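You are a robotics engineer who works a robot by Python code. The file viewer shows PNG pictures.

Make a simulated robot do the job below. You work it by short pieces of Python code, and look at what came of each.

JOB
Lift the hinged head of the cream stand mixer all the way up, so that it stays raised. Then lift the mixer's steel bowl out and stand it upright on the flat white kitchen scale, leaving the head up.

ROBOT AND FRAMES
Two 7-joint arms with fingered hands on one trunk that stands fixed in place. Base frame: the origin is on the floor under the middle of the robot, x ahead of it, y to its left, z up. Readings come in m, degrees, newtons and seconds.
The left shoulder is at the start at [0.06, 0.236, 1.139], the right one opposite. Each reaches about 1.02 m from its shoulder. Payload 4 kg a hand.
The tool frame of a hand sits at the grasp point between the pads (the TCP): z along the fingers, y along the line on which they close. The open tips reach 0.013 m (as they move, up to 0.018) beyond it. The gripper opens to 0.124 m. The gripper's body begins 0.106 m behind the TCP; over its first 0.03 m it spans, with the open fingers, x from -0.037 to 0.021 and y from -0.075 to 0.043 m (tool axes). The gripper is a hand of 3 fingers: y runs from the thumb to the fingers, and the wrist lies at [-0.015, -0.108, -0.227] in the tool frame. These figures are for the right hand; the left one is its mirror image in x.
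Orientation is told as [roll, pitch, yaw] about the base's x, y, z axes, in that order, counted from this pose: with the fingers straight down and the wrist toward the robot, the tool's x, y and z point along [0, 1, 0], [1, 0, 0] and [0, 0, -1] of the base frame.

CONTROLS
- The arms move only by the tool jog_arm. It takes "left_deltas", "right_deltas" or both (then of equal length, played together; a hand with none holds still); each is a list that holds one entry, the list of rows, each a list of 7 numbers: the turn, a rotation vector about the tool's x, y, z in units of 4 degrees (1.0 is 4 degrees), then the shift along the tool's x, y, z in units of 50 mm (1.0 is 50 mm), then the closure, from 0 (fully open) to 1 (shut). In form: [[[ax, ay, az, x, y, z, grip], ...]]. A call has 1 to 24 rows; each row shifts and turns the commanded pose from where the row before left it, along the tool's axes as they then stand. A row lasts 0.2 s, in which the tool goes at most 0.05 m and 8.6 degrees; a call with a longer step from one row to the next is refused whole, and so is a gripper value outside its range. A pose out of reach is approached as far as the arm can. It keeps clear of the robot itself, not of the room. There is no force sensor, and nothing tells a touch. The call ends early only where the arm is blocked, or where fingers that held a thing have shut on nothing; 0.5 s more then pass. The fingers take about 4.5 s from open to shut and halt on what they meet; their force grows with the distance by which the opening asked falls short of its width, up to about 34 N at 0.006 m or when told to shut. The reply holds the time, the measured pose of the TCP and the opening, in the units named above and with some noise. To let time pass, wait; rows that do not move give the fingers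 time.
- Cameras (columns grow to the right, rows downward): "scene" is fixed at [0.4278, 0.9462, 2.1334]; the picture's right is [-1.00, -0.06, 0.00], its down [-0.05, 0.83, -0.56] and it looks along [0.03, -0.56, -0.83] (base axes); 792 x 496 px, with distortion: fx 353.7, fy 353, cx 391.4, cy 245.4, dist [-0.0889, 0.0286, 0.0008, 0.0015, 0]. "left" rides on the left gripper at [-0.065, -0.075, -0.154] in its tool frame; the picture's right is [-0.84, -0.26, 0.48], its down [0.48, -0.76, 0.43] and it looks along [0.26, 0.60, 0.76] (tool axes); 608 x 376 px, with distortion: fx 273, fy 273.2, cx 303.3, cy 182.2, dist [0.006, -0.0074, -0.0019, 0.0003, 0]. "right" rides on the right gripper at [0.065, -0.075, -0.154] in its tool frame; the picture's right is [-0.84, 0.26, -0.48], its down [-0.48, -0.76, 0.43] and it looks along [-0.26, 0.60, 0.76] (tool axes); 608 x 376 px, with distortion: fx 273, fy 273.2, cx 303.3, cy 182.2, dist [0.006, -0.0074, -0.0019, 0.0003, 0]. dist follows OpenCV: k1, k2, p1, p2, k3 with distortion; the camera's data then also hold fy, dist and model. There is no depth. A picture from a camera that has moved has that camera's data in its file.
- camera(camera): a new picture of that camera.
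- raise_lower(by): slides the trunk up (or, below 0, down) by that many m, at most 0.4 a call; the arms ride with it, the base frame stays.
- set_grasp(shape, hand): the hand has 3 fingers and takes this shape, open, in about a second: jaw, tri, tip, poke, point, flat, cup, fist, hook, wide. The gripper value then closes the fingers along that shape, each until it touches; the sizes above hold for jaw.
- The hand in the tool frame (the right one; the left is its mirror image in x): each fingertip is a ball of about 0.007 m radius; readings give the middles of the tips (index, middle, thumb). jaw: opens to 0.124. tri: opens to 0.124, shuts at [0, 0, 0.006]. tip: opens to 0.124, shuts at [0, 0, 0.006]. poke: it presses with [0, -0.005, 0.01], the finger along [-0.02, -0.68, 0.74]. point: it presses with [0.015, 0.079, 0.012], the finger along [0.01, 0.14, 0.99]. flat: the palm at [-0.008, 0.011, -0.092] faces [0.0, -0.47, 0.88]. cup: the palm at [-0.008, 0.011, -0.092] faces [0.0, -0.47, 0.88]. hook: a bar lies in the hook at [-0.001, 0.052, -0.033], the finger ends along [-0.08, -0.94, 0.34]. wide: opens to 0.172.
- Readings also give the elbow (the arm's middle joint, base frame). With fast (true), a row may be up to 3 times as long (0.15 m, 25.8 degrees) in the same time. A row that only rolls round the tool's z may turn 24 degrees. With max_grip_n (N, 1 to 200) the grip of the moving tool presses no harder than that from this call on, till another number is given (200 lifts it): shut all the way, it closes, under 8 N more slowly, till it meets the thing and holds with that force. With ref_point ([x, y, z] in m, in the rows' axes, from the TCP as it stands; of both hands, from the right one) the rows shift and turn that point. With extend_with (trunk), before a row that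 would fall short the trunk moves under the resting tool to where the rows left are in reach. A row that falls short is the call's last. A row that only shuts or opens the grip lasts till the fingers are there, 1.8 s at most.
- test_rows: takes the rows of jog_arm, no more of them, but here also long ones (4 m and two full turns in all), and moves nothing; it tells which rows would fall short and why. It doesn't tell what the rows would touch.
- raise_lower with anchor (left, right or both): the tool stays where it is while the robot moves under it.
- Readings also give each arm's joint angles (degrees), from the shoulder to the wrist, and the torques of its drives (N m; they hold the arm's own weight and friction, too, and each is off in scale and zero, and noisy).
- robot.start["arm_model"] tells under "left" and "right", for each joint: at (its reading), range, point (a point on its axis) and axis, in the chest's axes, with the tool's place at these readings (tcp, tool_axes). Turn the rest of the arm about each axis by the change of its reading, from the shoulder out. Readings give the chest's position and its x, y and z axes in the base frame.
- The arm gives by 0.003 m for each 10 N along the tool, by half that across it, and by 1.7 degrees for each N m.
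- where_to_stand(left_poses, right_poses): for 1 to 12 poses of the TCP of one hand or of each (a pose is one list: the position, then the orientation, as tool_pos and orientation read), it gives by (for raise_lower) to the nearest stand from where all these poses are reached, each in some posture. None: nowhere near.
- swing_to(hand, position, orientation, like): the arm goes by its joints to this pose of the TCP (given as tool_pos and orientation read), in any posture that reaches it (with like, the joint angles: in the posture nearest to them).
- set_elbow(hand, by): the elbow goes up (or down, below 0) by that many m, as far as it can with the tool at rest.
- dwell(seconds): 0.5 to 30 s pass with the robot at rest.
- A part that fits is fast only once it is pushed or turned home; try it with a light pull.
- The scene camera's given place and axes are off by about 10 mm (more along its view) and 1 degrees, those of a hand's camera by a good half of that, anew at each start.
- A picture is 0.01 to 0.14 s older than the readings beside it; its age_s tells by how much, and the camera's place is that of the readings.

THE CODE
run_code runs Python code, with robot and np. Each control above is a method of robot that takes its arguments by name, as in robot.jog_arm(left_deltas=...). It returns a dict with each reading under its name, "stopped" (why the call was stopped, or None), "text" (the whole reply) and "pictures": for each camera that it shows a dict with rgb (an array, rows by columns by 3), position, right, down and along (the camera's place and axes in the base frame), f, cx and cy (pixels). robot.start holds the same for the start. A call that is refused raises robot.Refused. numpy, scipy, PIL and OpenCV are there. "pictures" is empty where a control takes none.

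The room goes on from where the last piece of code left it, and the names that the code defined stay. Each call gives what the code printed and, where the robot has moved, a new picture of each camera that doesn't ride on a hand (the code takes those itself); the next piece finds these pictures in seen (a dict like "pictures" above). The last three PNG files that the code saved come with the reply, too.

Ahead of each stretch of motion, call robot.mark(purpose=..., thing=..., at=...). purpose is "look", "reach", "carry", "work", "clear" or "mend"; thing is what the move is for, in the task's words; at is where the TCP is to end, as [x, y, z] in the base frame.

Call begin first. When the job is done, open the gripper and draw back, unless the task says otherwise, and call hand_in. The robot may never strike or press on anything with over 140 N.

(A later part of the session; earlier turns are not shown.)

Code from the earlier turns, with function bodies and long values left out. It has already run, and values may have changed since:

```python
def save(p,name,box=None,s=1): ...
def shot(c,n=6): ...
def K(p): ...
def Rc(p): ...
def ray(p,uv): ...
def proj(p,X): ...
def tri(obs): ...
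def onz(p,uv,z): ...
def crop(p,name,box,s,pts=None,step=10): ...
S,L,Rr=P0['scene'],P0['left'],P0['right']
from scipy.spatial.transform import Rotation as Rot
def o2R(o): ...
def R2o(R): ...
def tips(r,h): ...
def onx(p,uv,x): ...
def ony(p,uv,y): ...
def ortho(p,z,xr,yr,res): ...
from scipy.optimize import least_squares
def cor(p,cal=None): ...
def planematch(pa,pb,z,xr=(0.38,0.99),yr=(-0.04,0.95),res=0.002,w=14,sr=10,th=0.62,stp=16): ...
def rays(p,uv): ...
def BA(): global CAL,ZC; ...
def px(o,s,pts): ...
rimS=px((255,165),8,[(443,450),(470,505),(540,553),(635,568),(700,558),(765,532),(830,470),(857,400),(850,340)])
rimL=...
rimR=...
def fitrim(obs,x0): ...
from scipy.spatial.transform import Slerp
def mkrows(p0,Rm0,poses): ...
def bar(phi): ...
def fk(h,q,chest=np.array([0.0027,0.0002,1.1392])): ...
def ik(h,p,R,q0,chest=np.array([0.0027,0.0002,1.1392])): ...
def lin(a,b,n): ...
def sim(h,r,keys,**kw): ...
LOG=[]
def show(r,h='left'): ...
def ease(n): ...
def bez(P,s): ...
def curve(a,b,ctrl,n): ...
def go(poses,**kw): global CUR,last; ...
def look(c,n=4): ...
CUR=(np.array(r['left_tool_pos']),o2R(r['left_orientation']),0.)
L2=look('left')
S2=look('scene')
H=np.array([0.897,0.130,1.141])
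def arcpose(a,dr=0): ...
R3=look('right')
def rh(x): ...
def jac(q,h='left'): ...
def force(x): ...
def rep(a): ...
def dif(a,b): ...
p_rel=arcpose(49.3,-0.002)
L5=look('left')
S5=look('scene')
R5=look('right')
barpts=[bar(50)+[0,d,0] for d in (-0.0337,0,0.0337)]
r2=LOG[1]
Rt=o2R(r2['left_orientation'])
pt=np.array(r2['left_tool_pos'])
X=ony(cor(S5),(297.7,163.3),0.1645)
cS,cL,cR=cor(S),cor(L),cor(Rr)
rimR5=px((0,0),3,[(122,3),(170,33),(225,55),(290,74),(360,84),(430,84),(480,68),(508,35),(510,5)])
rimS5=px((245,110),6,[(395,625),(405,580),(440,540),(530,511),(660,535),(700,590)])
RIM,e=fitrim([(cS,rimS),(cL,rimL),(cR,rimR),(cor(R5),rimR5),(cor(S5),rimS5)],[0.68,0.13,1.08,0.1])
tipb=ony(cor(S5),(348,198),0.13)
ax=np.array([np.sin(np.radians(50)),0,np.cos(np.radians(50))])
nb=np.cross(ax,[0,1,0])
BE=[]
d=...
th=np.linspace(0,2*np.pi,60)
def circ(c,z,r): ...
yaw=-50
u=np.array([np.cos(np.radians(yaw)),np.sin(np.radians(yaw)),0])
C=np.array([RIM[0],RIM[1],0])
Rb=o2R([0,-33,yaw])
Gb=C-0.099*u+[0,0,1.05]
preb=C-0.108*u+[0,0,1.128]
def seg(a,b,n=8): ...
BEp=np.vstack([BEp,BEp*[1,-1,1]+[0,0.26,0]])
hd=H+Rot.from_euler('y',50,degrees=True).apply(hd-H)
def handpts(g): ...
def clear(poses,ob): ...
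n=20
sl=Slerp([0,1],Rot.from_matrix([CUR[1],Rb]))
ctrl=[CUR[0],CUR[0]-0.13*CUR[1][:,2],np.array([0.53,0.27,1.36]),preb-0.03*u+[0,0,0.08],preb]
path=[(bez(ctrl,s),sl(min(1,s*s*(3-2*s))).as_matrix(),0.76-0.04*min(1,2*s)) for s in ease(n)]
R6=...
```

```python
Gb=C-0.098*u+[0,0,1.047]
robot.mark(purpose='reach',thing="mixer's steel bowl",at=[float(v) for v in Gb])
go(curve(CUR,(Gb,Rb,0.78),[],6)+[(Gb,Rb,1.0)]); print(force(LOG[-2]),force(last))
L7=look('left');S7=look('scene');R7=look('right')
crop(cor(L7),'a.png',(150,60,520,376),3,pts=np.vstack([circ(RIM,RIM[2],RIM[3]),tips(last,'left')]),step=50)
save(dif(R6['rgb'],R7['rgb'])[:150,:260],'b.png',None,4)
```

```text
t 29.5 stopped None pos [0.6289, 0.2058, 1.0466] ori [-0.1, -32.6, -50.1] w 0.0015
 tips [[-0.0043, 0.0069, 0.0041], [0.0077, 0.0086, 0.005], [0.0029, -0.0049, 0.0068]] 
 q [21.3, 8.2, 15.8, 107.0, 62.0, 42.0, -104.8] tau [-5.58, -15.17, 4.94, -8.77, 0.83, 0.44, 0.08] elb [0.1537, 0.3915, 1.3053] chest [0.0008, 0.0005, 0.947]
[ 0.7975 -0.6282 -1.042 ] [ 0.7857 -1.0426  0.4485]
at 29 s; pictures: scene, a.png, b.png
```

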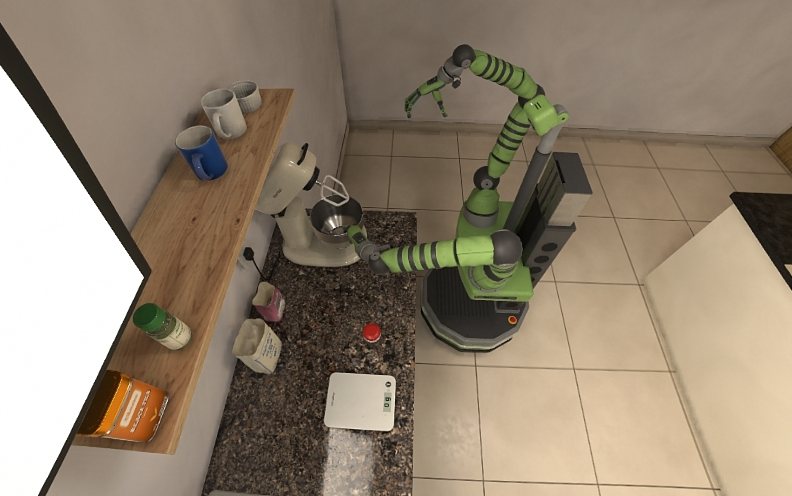

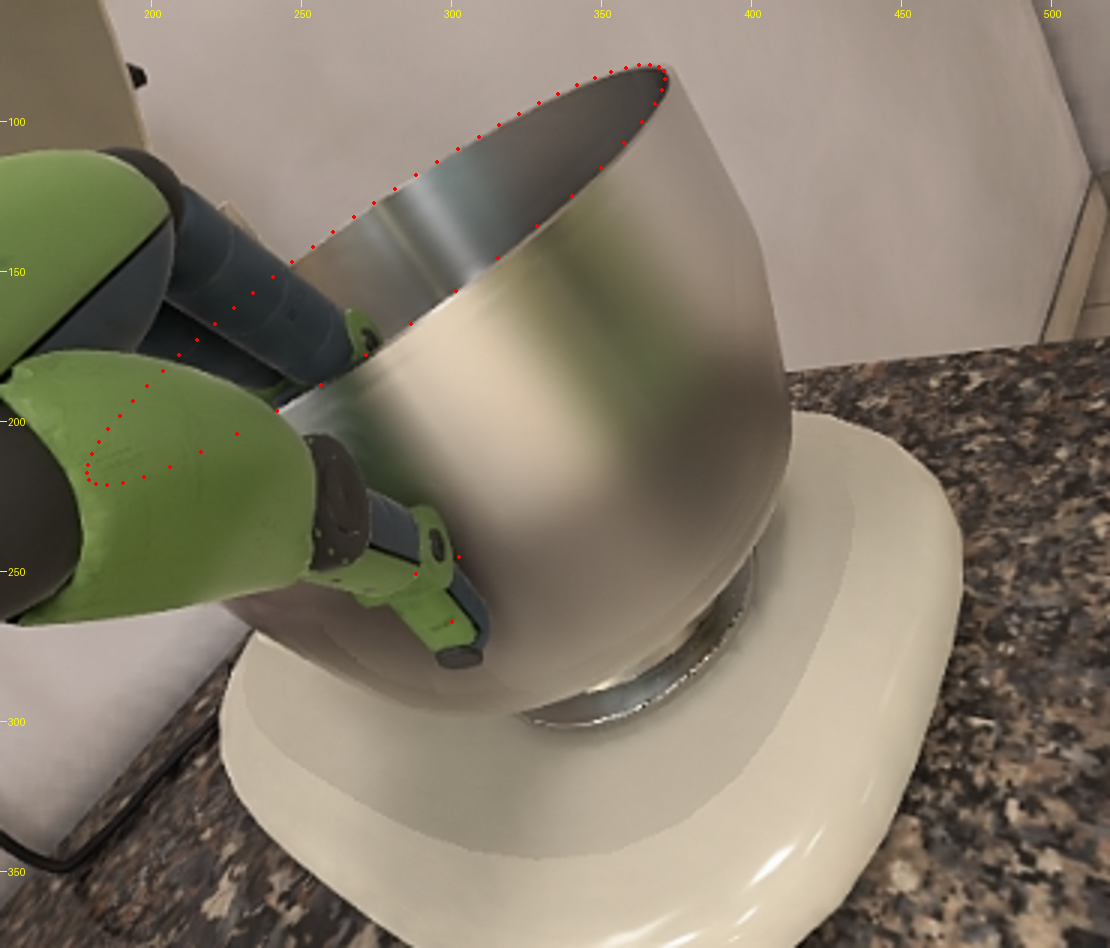

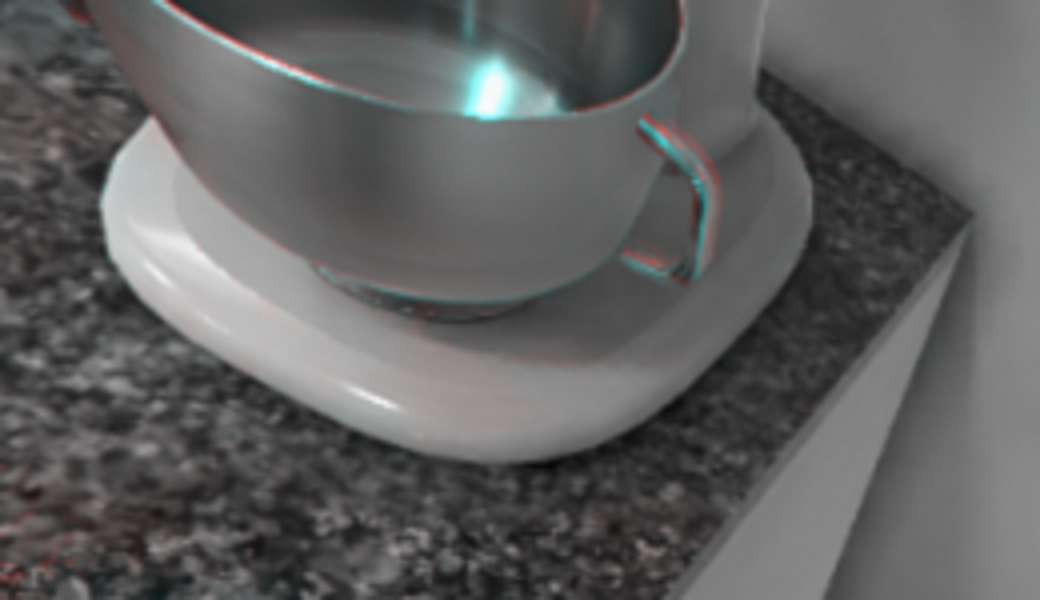

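```python
robot.mark(purpose='carry',thing="mixer's steel bowl",at=[0.46,0.748,1.03])
go(curve(CUR,(Gb+[0,0,0.04],Rb,1.0),[],6)); print(force(last))
L8=look('left');S8=look('scene');R8=look('right')
crop(cor(L8),'a.png',(150,40,520,376),3,pts=np.vstack([circ(RIM,RIM[2]+.04,RIM[3]),tips(last,'left')]),step=50)
crop(cor(R8),'b.png',(10,0,210,120),6)
crop(cor(S8),'c.png',(255,130,425,295),6,pts=np.vstack([circ(RIM,RIM[2]+.04,RIM[3])]))
```

```text
t 31.2 stopped None pos [0.6304, 0.2071, 1.0874] ori [0.4, -32.8, -50.4] w 0.0001
 tips [[-0.0097, 0.0025, 0.0029], [0.0117, 0.0101, 0.0056], [0.0037, -0.0068, 0.0066]] 
 q [19.8, 6.3, 15.8, 103.3, 57.6, 43.5, -97.5] tau [-6.27, -16.58, 6.06, -10.94, 2.18, 0.45, 0.24] elb [0.1388, 0.3862, 1.3094] chest [0.001, 0.0006, 0.947]
[ 1.871  -2.1095  5.5225]
at 31 s; pictures: scene, a.png, b.png, c.png
```

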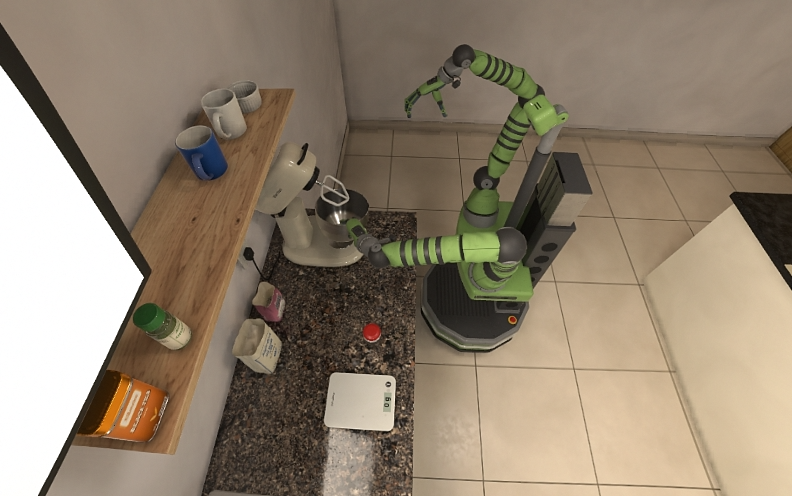

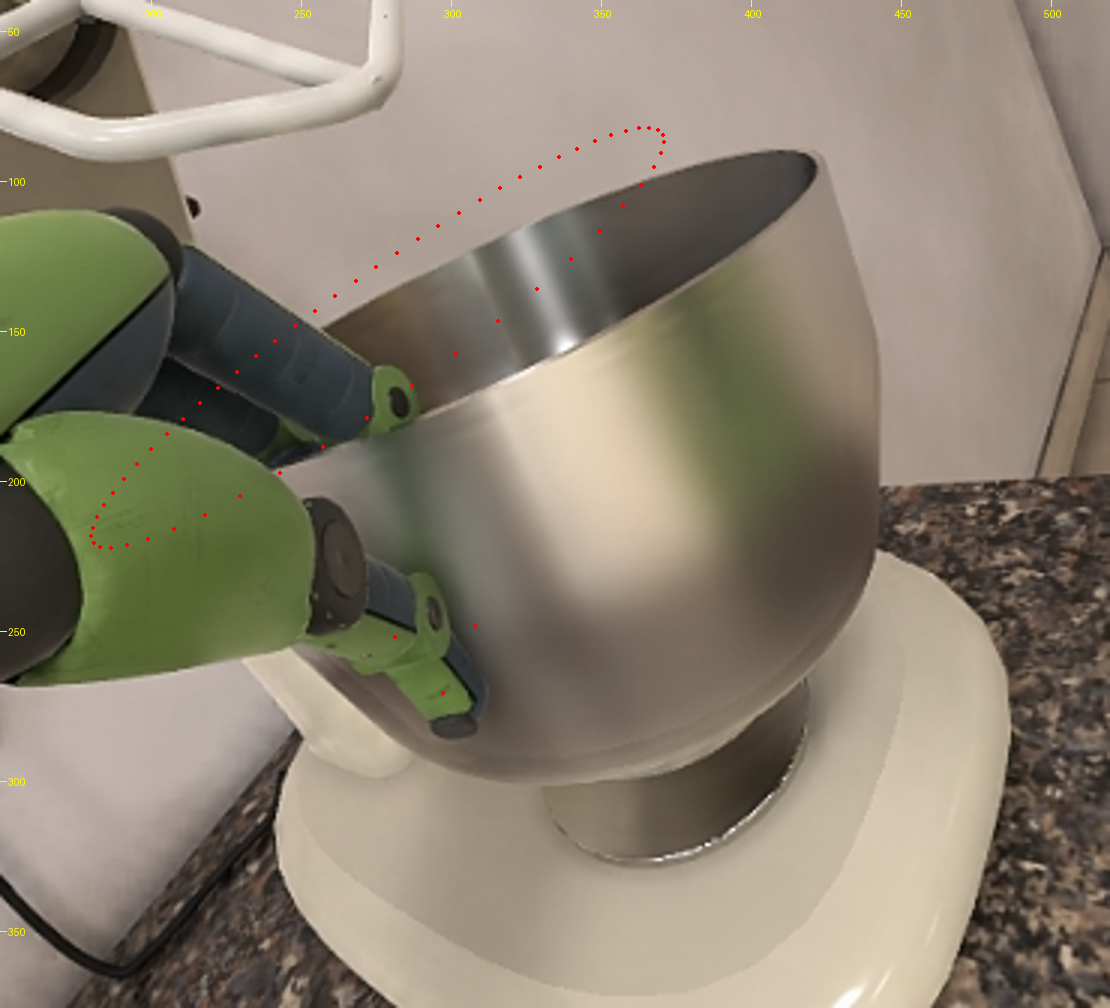

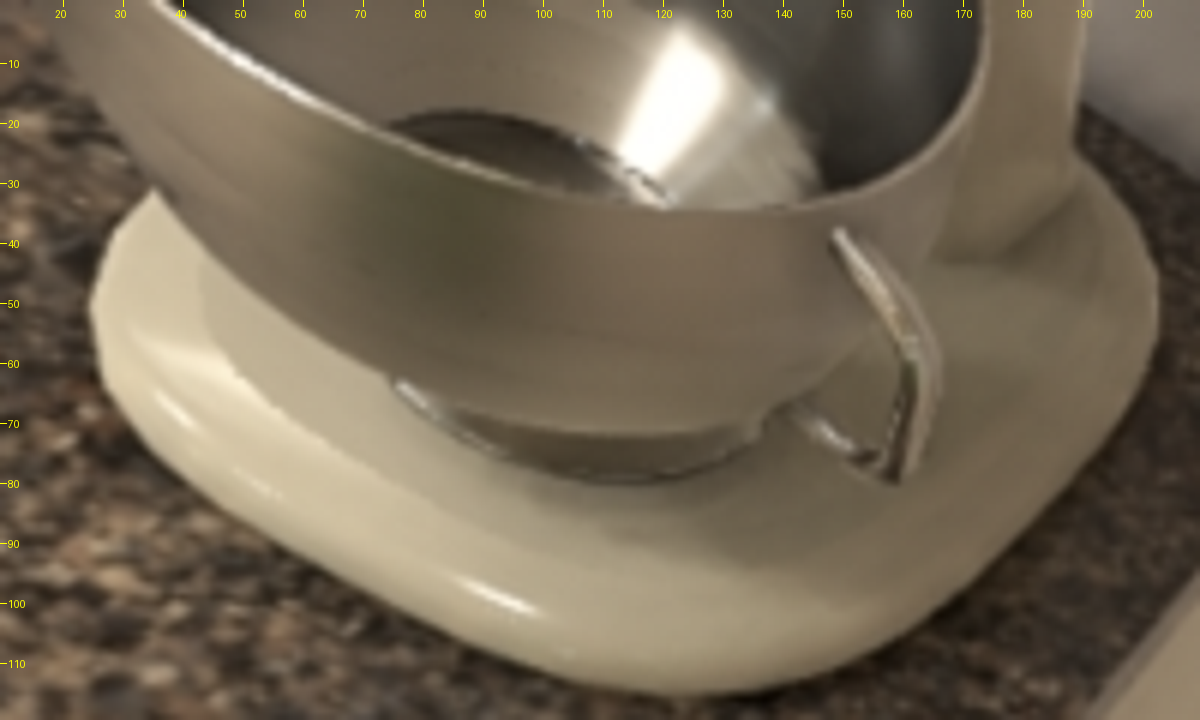

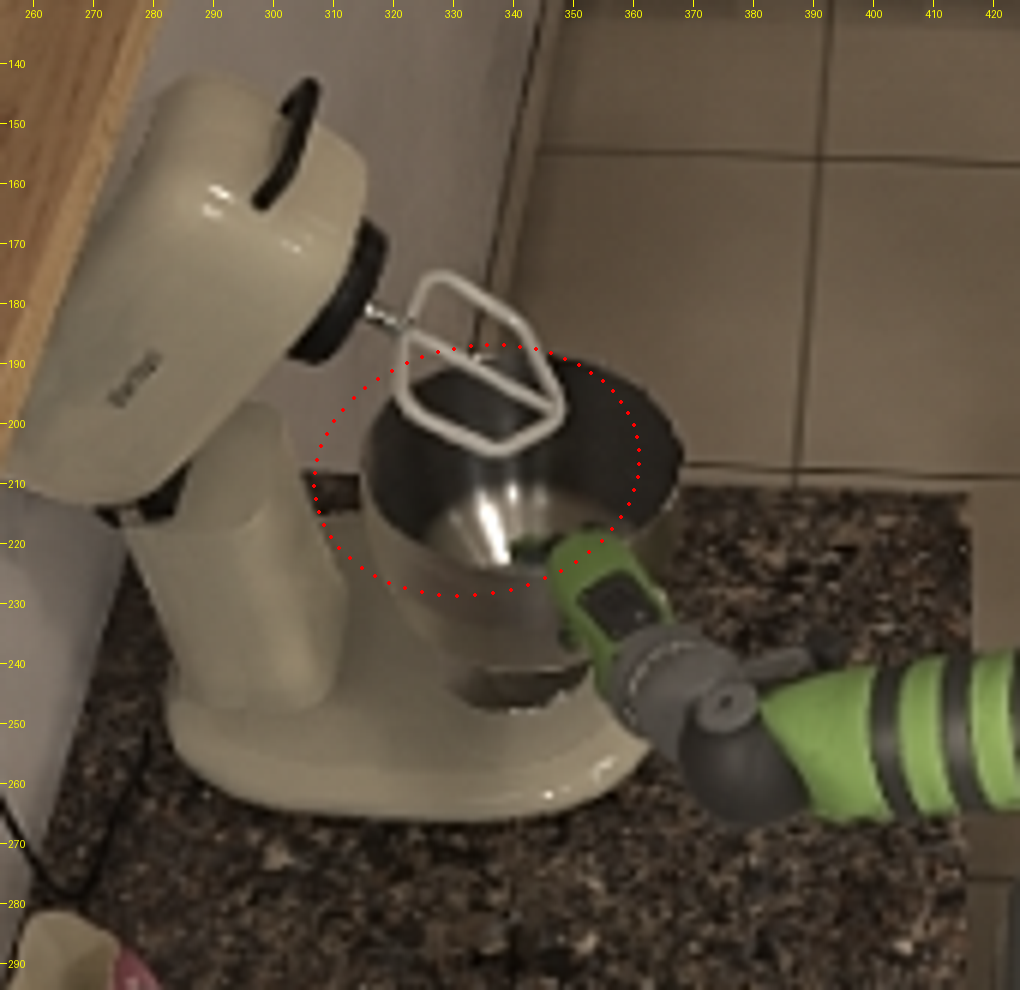

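```python
def fitbowl(obs,c0,R=0.0995):
    def r(x):
        n=np.array([x[3],x[4],1]);n/=np.linalg.norm(n);e1=np.cross(n,[1,0,0]);e1/=np.linalg.norm(e1);e2=np.cross(n,e1)
        t=np.linspace(0,2*np.pi,361);P=x[:3]+R*(np.outer(np.cos(t),e1)+np.outer(np.sin(t),e2));out=[]
        for p,uv in obs:
            q=proj(p,P);a=q[:-1];d=np.diff(q,axis=0)
            for w in uv:
                s=np.clip(((w-a)*d).sum(1)/(d*d).sum(1),0,1);e=w-a-s[:,None]*d;i=np.argmin((e*e).sum(1))
                out.append((d[i,0]*e[i,1]-d[i,1]*e[i,0])/np.linalg.norm(d[i]))
        return np.array(out)
    s=least_squares(r,np.r_[c0],x_scale=[.01,.01,.01,.1,.1],loss='soft_l1');n=np.array([s.x[3],s.x[4],1]);n/=np.linalg.norm(n)
    print('rim centre',s.x[:3],'n',n,'tilt',np.degrees(np.arccos(n[2])),'rms',s.fun.std());return s.x[:3],n
oL8=px((150,40),3,[(330,326),(440,266),(560,214),(680,171),(770,151),(808,153),(818,168),(790,208),(720,263),(620,323),(520,372),(430,410),(280,466)])
oR8=px((10,0),6,[(160,5),(245,62),(330,108),(430,153),(560,193),(700,210),(830,200),(930,150),(980,70),(984,10)])
oS8=px((255,130),6,[(363,465),(378,415),(430,373),(590,362),(650,400),(683,460),(660,520),(520,570),(450,556),(390,520)])
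c8,n8=fitbowl([(cor(L8),oL8),(cor(R8),oR8),(cor(S8),oS8)],[0.67,0.11,1.11,0,-.2])
for hgt in (0.14,0.15):
    b=c8-hgt*n8;print(b,b[2]-0.047*np.hypot(*n8[:2]))
seatL=px((150,40),3,[(548,810),(580,848),(650,864),(720,845),(780,795),(806,735)])
seatR=px((10,0),6,[(400,392),(470,440),(540,470),(620,483),(700,472),(755,440)])
seatS=px((255,130),6,[(455,690),(480,707),(515,712),(555,703)])
print(fitrim([(cor(L8),seatL),(cor(R8),seatR),(cor(S8),seatS)],[0.69,0.13,0.95,0.05]))
```

```text
rim centre [0.6668 0.1138 1.1303] n [-0.0706 -0.1418  0.9874] tilt 9.112442532763898 rms 0.451244958534653
[0.6767 0.1337 0.9921] 0.984616414144433
[0.6774 0.1351 0.9822] 0.9747426197708156
(array([0.6903, 0.1304, 0.9477, 0.0541]), np.float64(0.7451630748847682))
at 31 s; pictures: none, as the robot has not moved
```

```python
sc=tri([(cor(S),(331.3,372.8)),(cor(L),(251.5,226.3))])[0];ZS=sc[2]
cs=np.array([onz(cor(S),uv,ZS) for uv in [(330,371.5),(396,374.5),(393.5,431),(322.5,426)]]);print(ZS,cs.mean(0))
def level(n):
    a=np.cross(n,[0,0,1.]);return Rot.from_rotvec(a/np.linalg.norm(a)*np.arccos(n[2])).as_matrix()
cT=CUR[1].T@(c8-CUR[0]);nT=CUR[1].T@n8
Rf=Rot.from_euler('z',42,degrees=True).as_matrix()@level(n8)@CUR[1]
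HB=0.152;tgt=np.array([0.556,0.750,ZS+HB]);hov=tgt+[0,0,0.04]
sl=Slerp([0,1],Rot.from_matrix([CUR[1],Rf]))
ctrl=[c8,np.array([0.62,0.26,1.135]),np.array([0.60,0.5,1.21]),hov+[0,-0.02,0.08],hov]
path=[]
for s in ease(24):
    R=sl(min(s,1)).as_matrix();c=bez(ctrl,s);path.append((c-R@cT,R,1.0))
for p,R,g in path[1::2]:
    c=p+R@cT;n=R@nT;print(p.round(3),c.round(3),'top',round(c[2]+.1*np.hypot(*n[:2]),3),'bottom',round(c[2]-HB*n[2]-.05*np.hypot(*n[:2]),3))
print(R2o(Rf),np.linalg.norm(np.diff([p for p,_,_ in path],axis=0),axis=1).max())
print(robot.test_rows(left_deltas=mkrows(CUR[0],CUR[1],path))['text'])
```

```text
0.9280600820039526 [0.5498 0.7494 0.9281]
[0.624 0.215 1.087] [0.664 0.124 1.131] top 1.146 bottom 0.973
[0.612 0.245 1.089] [0.655 0.155 1.133] top 1.148 bottom 0.976
[0.594 0.296 1.095] [0.642 0.21  1.14 ] top 1.154 bottom 0.983
[0.573 0.37  1.106] [0.627 0.288 1.152] top 1.164 bottom 0.995
[0.55  0.46  1.119] [0.611 0.385 1.167] top 1.177 bottom 1.011
[0.527 0.557 1.129] [0.595 0.489 1.178] top 1.186 bottom 1.023
[0.506 0.647 1.13 ] [0.581 0.586 1.181] top 1.187 bottom 1.026
[0.489 0.716 1.122] [0.569 0.663 1.174] top 1.178 bottom 1.02
[0.477 0.759 1.106] [0.561 0.714 1.158] top 1.16 bottom 1.005
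[0.471 0.779 1.087] [0.557 0.739 1.14 ] top 1.141 bottom 0.987
[0.468 0.784 1.072] [0.556 0.748 1.125] top 1.126 bottom 0.973
[0.468 0.785 1.067] [0.556 0.75  1.12 ] top 1.12 bottom 0.968
[-10.3682 -36.2126  -2.0983] 0.050188923496473345
every row is in reach
left fingertips at the last pose, as now bent (base frame): [[0.472, 0.776, 1.069], [0.482, 0.794, 1.068], [0.468, 0.788, 1.058]]
at 31 s; pictures: scene
```

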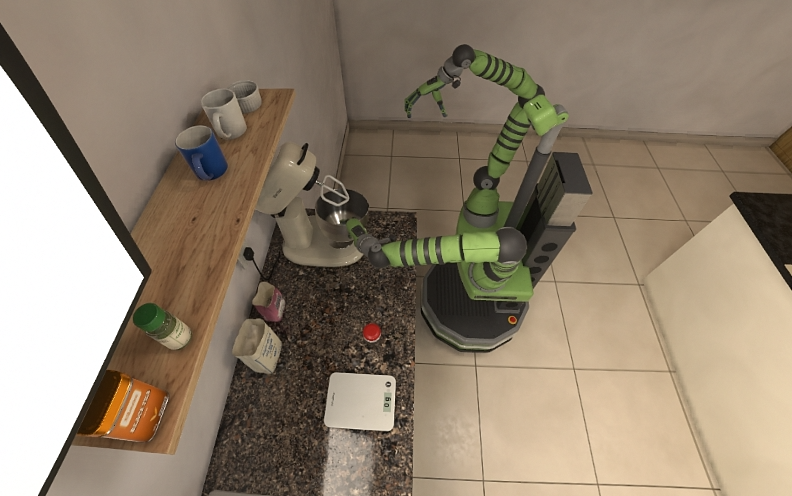

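```python
v=np.minimum(1,np.minimum(np.arange(24)+.5,23.5-np.arange(24))/8);ss=np.cumsum(v)/v.sum()
path=[]
for s in ss:
    R=sl(min(s,1)).as_matrix();c=bez(ctrl,s);path.append((c-R@cT,R,1.0))
print(np.linalg.norm(np.diff([p for p,_,_ in path],axis=0),axis=1).max())
robot.mark(purpose='carry',thing="mixer's steel bowl",at=[float(v) for v in tgt-Rf@cT])
go(path);print(force(last))
L9=look('left');S9=look('scene');R9=look('right')
crop(cor(L9),'a.png',(150,40,560,376),3,pts=np.vstack([circ(hov,hov[2],RIM[3]),tips(last,'left')]),step=50)
crop(cor(R9),'b.png',(10,0,210,120),5)
crop(cor(S9),'c.png',(295,330,445,450),8,pts=np.vstack([circ(hov,hov[2],RIM[3])]))
```

```text
0.04913594625279597
t 36.4 stopped None pos [0.4699, 0.7857, 1.0693] ori [-10.3, -36.3, -2.3] w 0.0001
 tips [[-0.0038, 0.0036, 0.0046], [0.0087, -0.0076, -0.0012], [-0.0181, 0.005, 0.0071]] 
 q [59.7, 18.8, -12.9, 67.2, 74.0, 78.4, -93.5] tau [-3.92, -26.67, 2.21, -11.65, 2.44, 0.59, -0.26] elb [0.1352, 0.4974, 1.2377] chest [0.0012, 0.0009, 0.9497]
[1.4245 0.3126 5.0344]
at 36 s; pictures: scene, a.png, b.png, c.png
```

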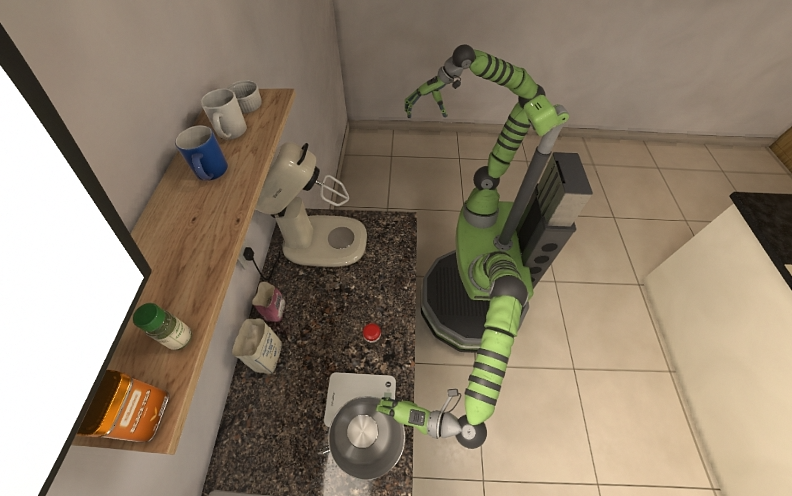

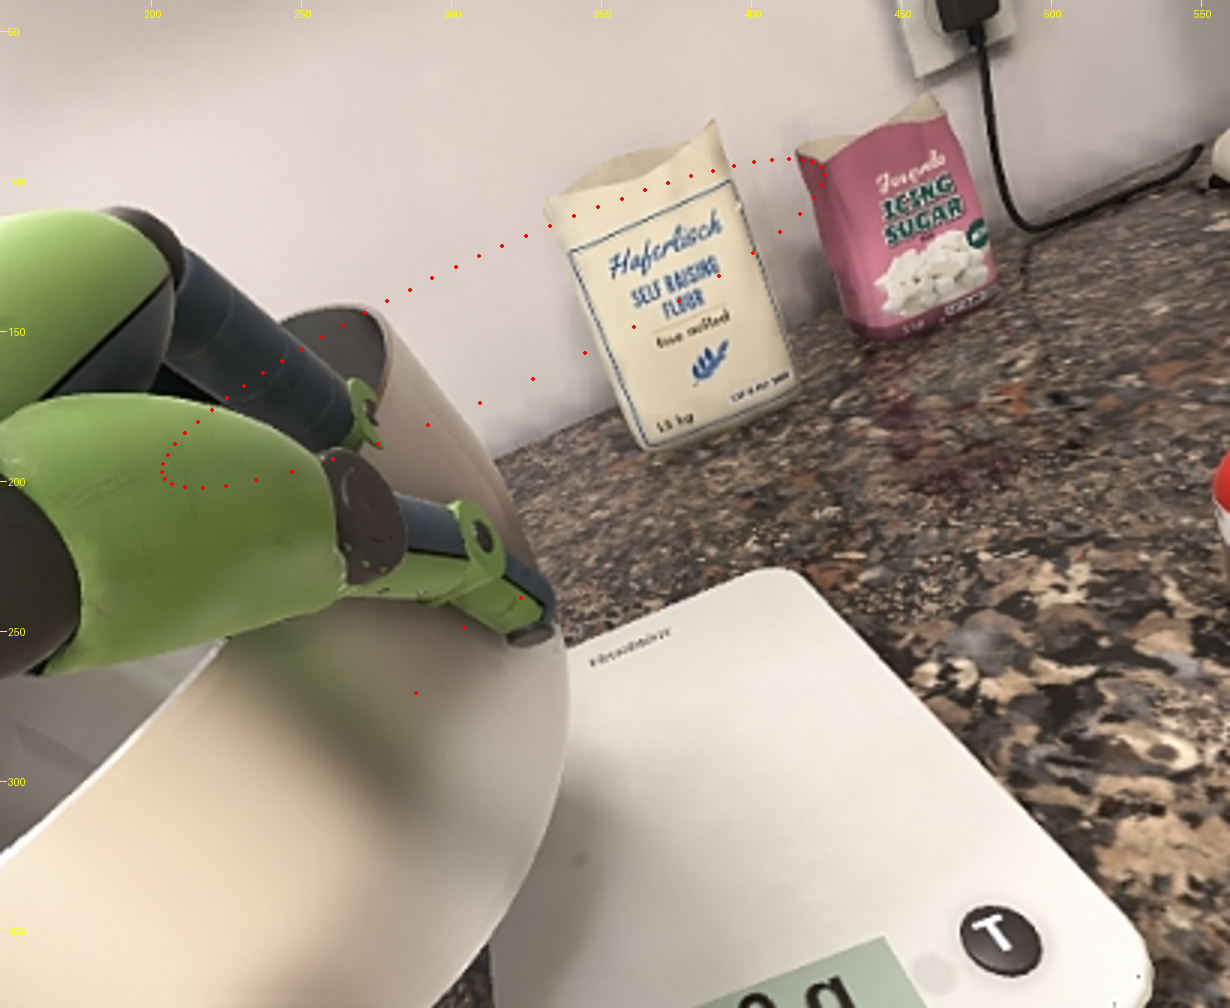

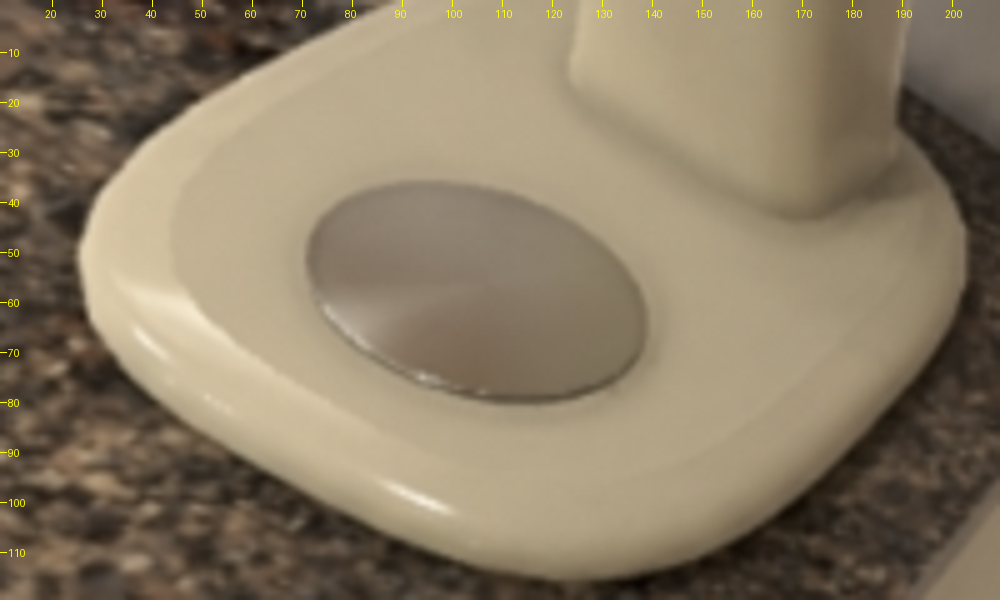

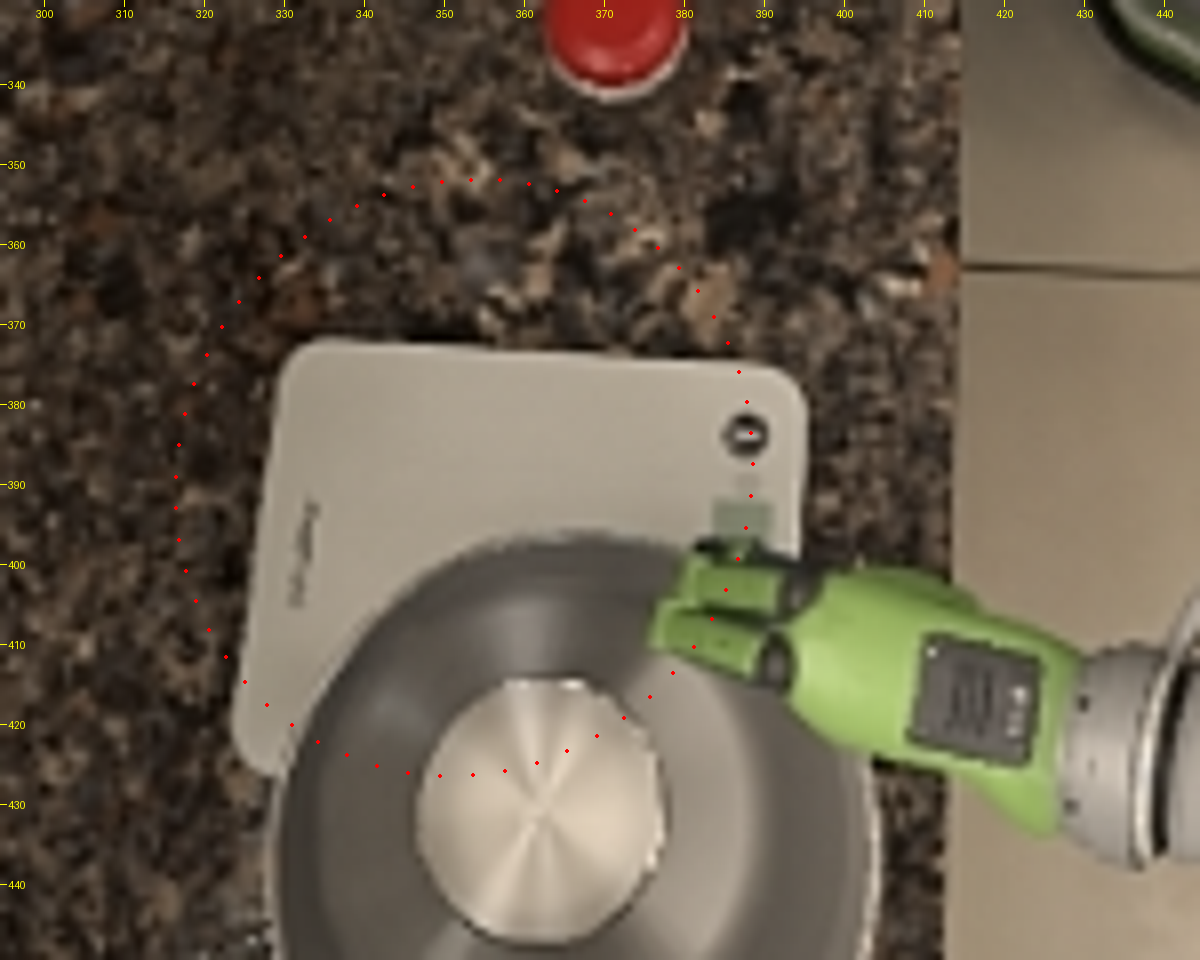

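```python
crop(cor(L9),'a.png',(0,100,400,376),3,step=50)
crop(cor(S9),'c.png',(315,385,425,490),9)
save(L9,'b.png',None,2)
```

```text
at 36 s; pictures: a.png, c.png, b.png
```

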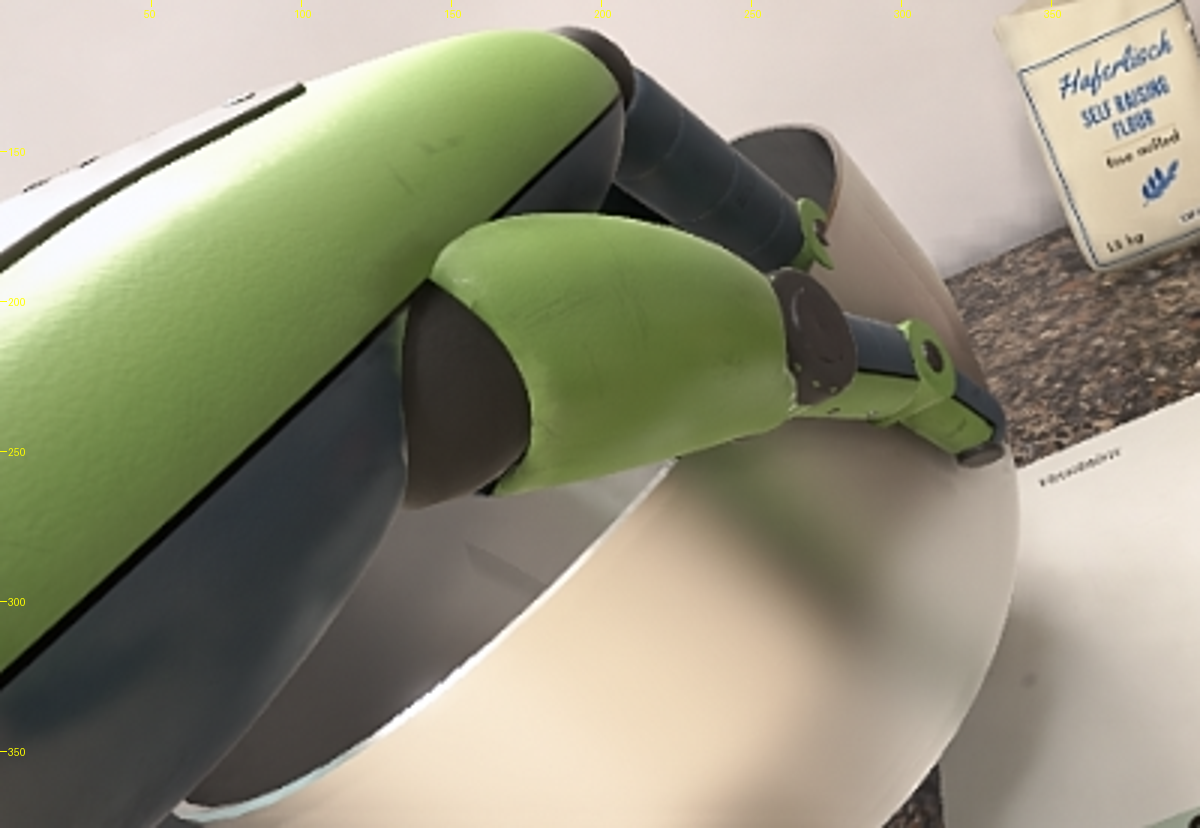

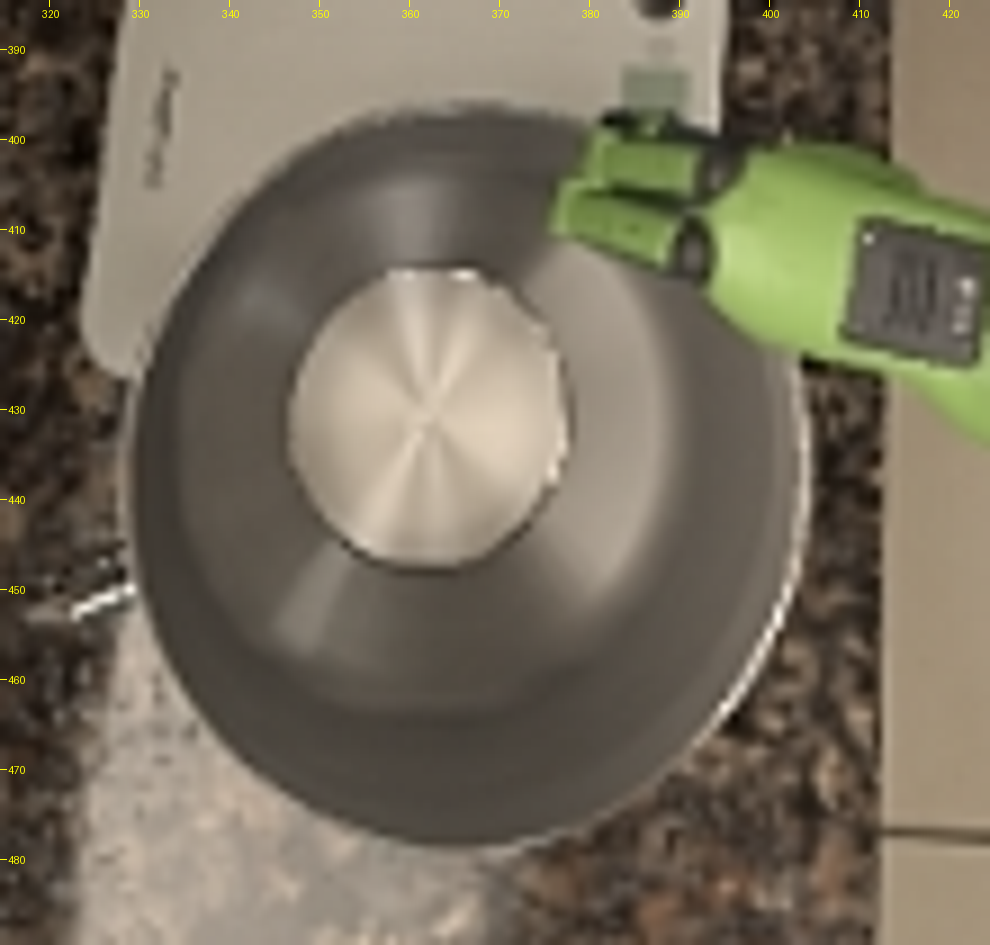

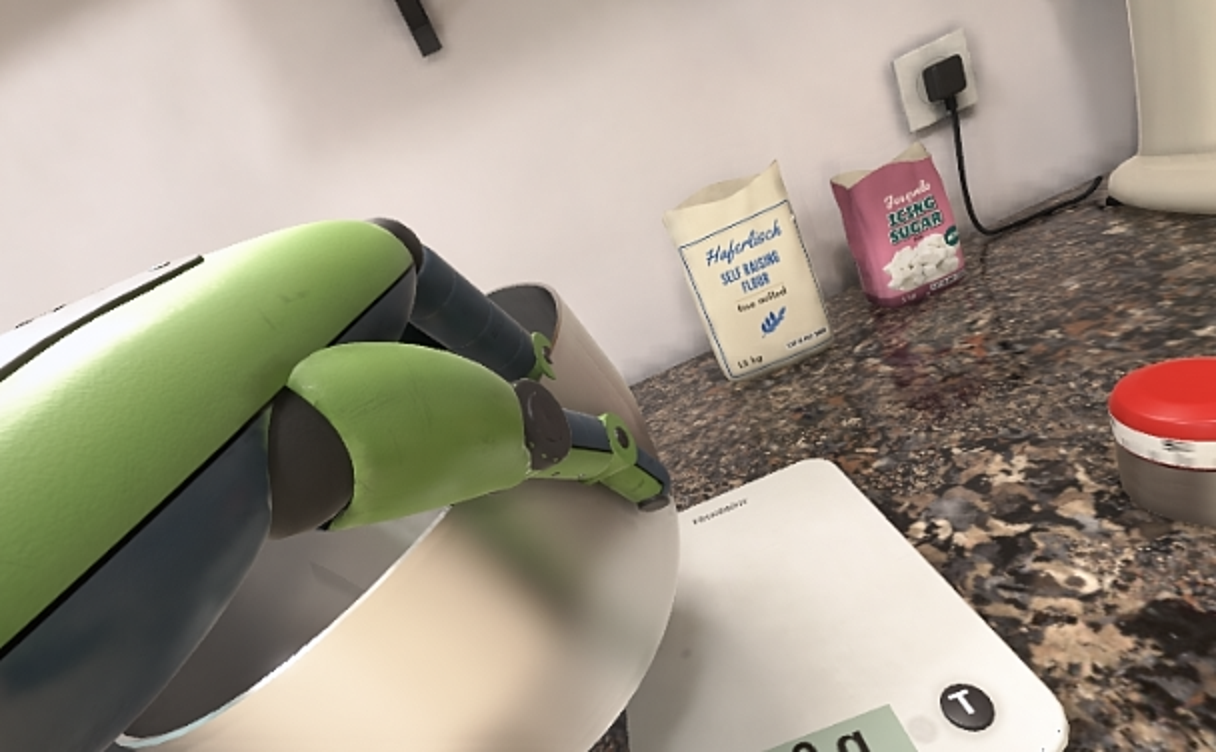

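```python
oL9=px((0,100),3,[(735,141),(785,126),(822,131),(838,165),(833,210),(665,468),(610,530),(550,590),(460,670),(370,742),(280,796),(215,815),(180,808)])
oS9=px((315,385),9,[(480,104),(350,126),(250,190),(165,315),(127,460),(145,620),(215,745),(330,825),(470,852),(610,812),(725,712),(785,600),(806,480),(800,380),(570,117)])
c9,n9=fitbowl([(cor(L9),oL9),(cor(S9),oS9)],[0.52,0.88,1.09,0,.2])
b9=c9-0.151*n9;print(b9,b9[2]-0.052*np.hypot(*n9[:2]),proj(cor(S9),b9+0.003*n9),px((315,385),9,[(428,417)]))
for t in tips(last,'left'):
    d=t-c9;print('depth',-d@n9,'radius',np.linalg.norm(d-(d@n9)*n9))
print('T button',tri([(cor(S),(387.6,383.8)),(cor(L9),(483,353.2))]))
print('corner',tri([(cor(S),(331.3,372.8)),(cor(L),(251.5,226.3)),(cor(L9),(412.5,229.5))]))
print('spot',tri([(cor(S),(362.6,415.9)),(cor(L9),(342.8,326.2))]))
```

```text
rim centre [0.5089 0.8687 1.1119] n [-0.1712  0.1823  0.9682] tilt 14.480010156386331 rms 0.5564644881858845
[0.5348 0.8411 0.9657] 0.9526970852352905 [[361.6071 429.9274]] [[362.0556 430.8333]]
depth 0.05235336605771904 radius 0.08950019707423619
depth 0.05175087935719415 radius 0.08380757630999094
depth 0.05421029077627144 radius 0.10229941251677331
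T button (array([0.4653, 0.6939, 0.929 ]), [array([ 0. , -0.1]), array([-0.5,  0.2])])
corner (array([0.6547, 0.668 , 0.9266]), [array([ 0.3, -0.3]), array([0.6, 0.1]), array([-2.2, -0.5])])
spot (array([0.5386, 0.7964, 0.9287]), [array([-0.1, -0.3]), array([-0.5,  0.5])])
at 36 s; pictures: none, as the robot has not moved
```

```python
ZS=0.9285;HB=0.151
bT=CUR[1].T@(b9-CUR[0]);Rf=level(n9)@CUR[1];sl=Slerp([0,1],Rot.from_matrix([CUR[1],Rf]))
bh=np.array([0.556,0.751,ZS+0.02]);path=[]
for s in ease(9):
    R=sl(min(s,1)).as_matrix();b=bez([b9,bh+[0,0.01,0.018],bh],s);path.append((b-R@bT,R,1.0))
robot.mark(purpose='carry',thing="mixer's steel bowl",at=[float(v) for v in path[-1][0]-[0,0,0.02]])
go(path);print(force(last))
L10=look('left');S10=look('scene')
pp=np.vstack([circ(bh,bh[2]+HB,RIM[3]),bh+[0,0,0.003]])
crop(cor(L10),'a.png',(0,76,400,376),3,pts=pp,step=50)
crop(cor(S10),'c.png',(305,335,415,440),9,pts=pp)
```

```text
t 39.4 stopped None pos [0.5085, 0.6774, 1.0495] ori [0.9, -25.4, -7.7] w 0.0001
 tips [[-0.0062, 0.0042, 0.0042], [0.0081, -0.0077, -0.0015], [-0.0185, 0.0026, 0.0064]] 
 q [46.3, 4.1, -8.8, 89.7, 58.3, 54.5, -96.7] tau [-4.35, -21.32, 3.79, -11.98, 1.74, 0.2, -0.24] elb [0.1035, 0.4171, 1.3025] chest [0.0012, 0.0005, 0.9497]
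[1.2504 0.4217 5.5739]
at 39 s; pictures: scene, a.png, c.png
```

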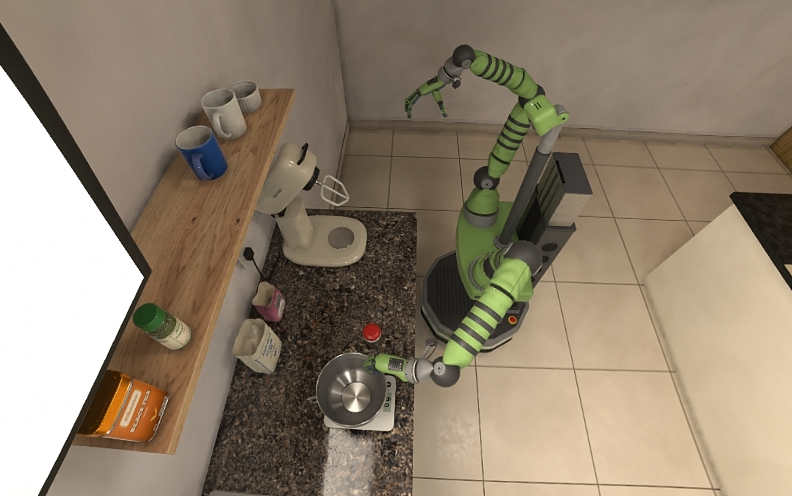

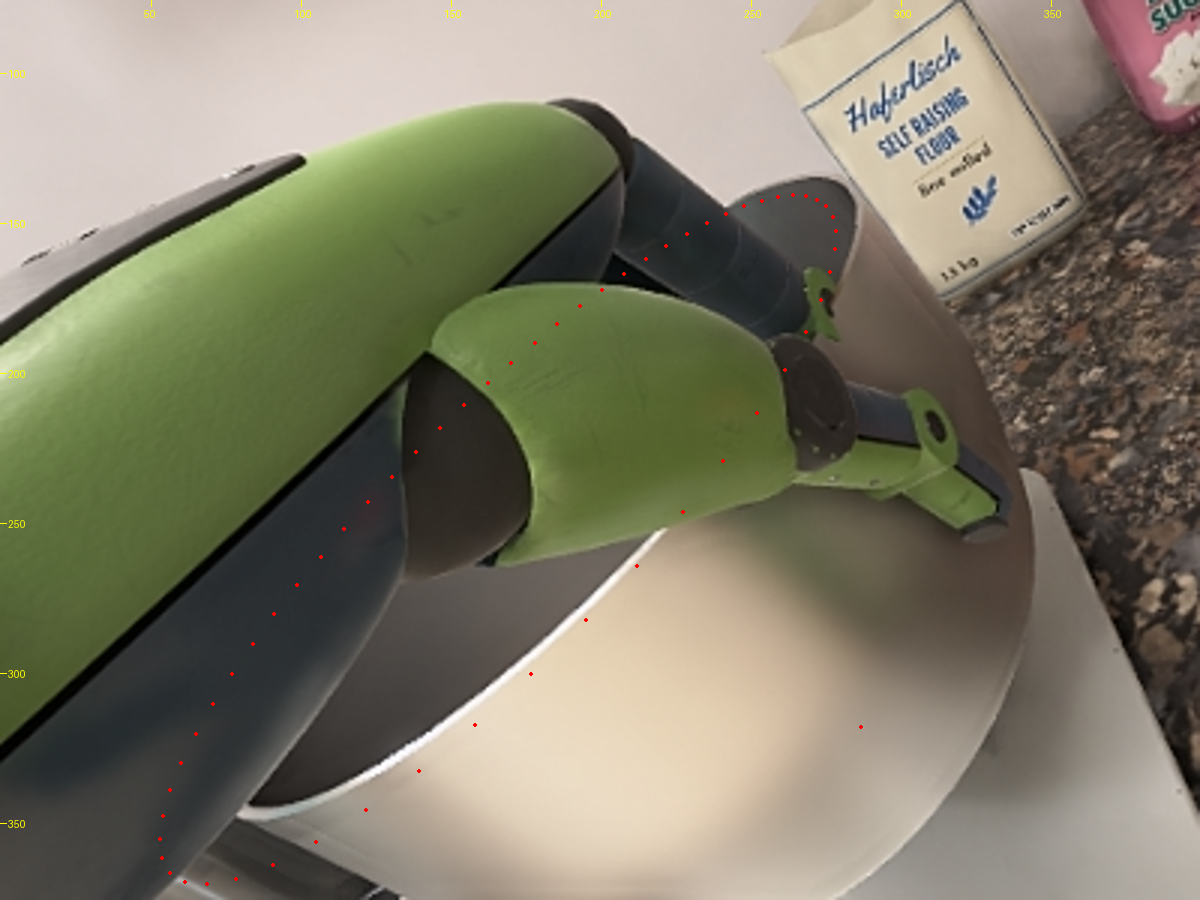

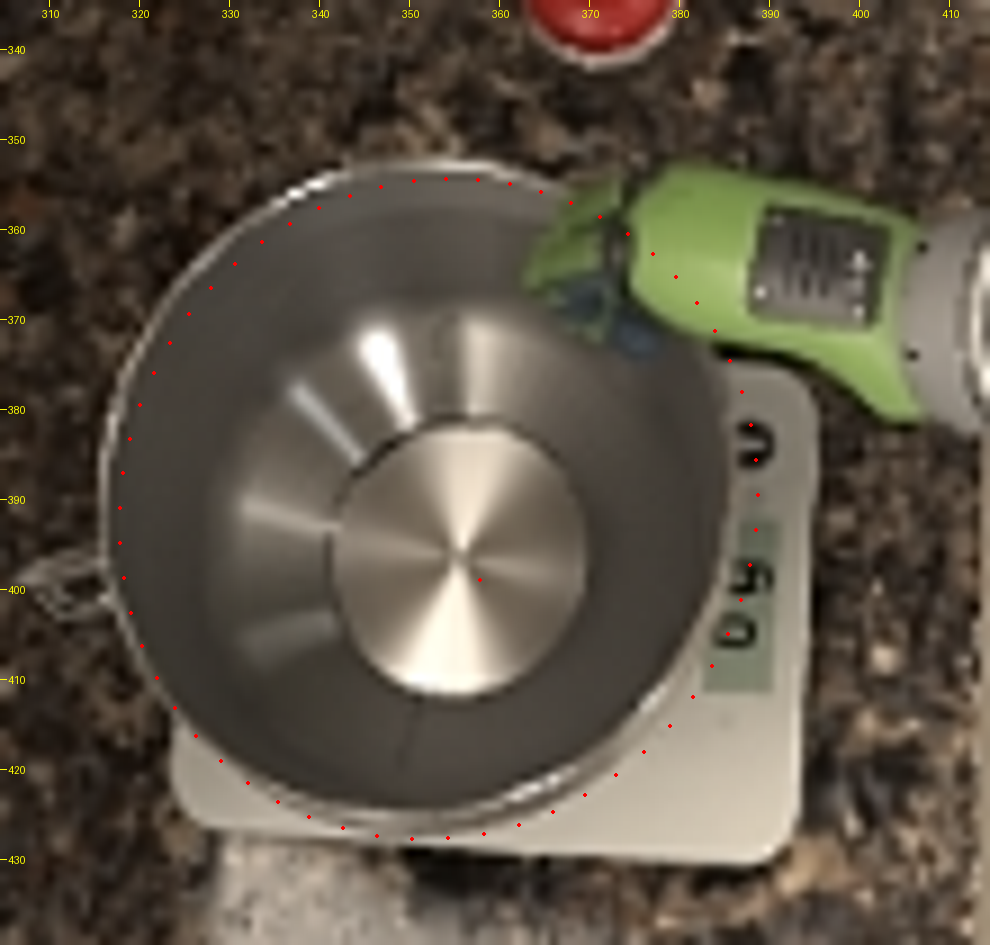

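```python
oL=px((0,76),3,[(735,203),(790,181),(825,177),(852,192),(857,230),(845,275),(655,540),(590,610),(520,668),(440,732),(350,787),(280,809),(245,810)])
oS=px((305,335),9,[(440,165),(310,186),(200,262),(130,365),(102,490),(125,630),(200,745),(300,806),(410,820),(530,790),(650,700),(720,560),(730,430),(540,182)])
c10,n10=fitbowl([(cor(L10),oL),(cor(S10),oS)],[0.56,0.745,1.1,0,0])
b10=c10-HB*n10;print(b10)
if n10[2]>0.99 and abs(b10[2]-0.9485)<0.008:
    bT=CUR[1].T@(b10-CUR[0]);Rf=level(n10)@CUR[1];bf=np.array([0.558,0.750,ZS-0.002])
    robot.mark(purpose='carry',thing="mixer's steel bowl",at=[float(v) for v in bf-Rf@bT])
    go(curve(CUR,(bf-Rf@bT,Rf,1.0),[],5));print(force(last))
    L11=look('left');S11=look('scene')
    pp=np.vstack([circ(bf,ZS+HB,RIM[3]),bf+[0,0,0.005]])
    crop(cor(L11),'a.png',(0,76,400,376),3,pts=pp,step=50)
    crop(cor(S11),'c.png',(305,335,415,440),9,pts=pp)
```

```text
rim centre [0.5666 0.745  1.0975] n [-0.0013  0.0008  1.    ] tilt 0.08597430615942692 rms 0.6423256413548867
[0.5668 0.7449 0.9465]
t 40.8 stopped None pos [0.4997, 0.6817, 1.0302] ori [0.9, -25.4, -7.7] w 0.0001
 tips [[-0.0062, 0.0042, 0.0042], [0.0081, -0.0077, -0.0015], [-0.0185, 0.0026, 0.0064]] 
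 q [47.4, 4.8, -9.7, 91.4, 60.6, 55.0, -100.5] tau [-3.77, -21.13, 3.35, -11.42, 1.9, 0.23, -0.31] elb [0.1039, 0.4223, 1.2986] chest [0.0012, 0.0006, 0.9497]
[1.6887 1.0077 5.0489]
at 41 s; pictures: scene, a.png, c.png
```

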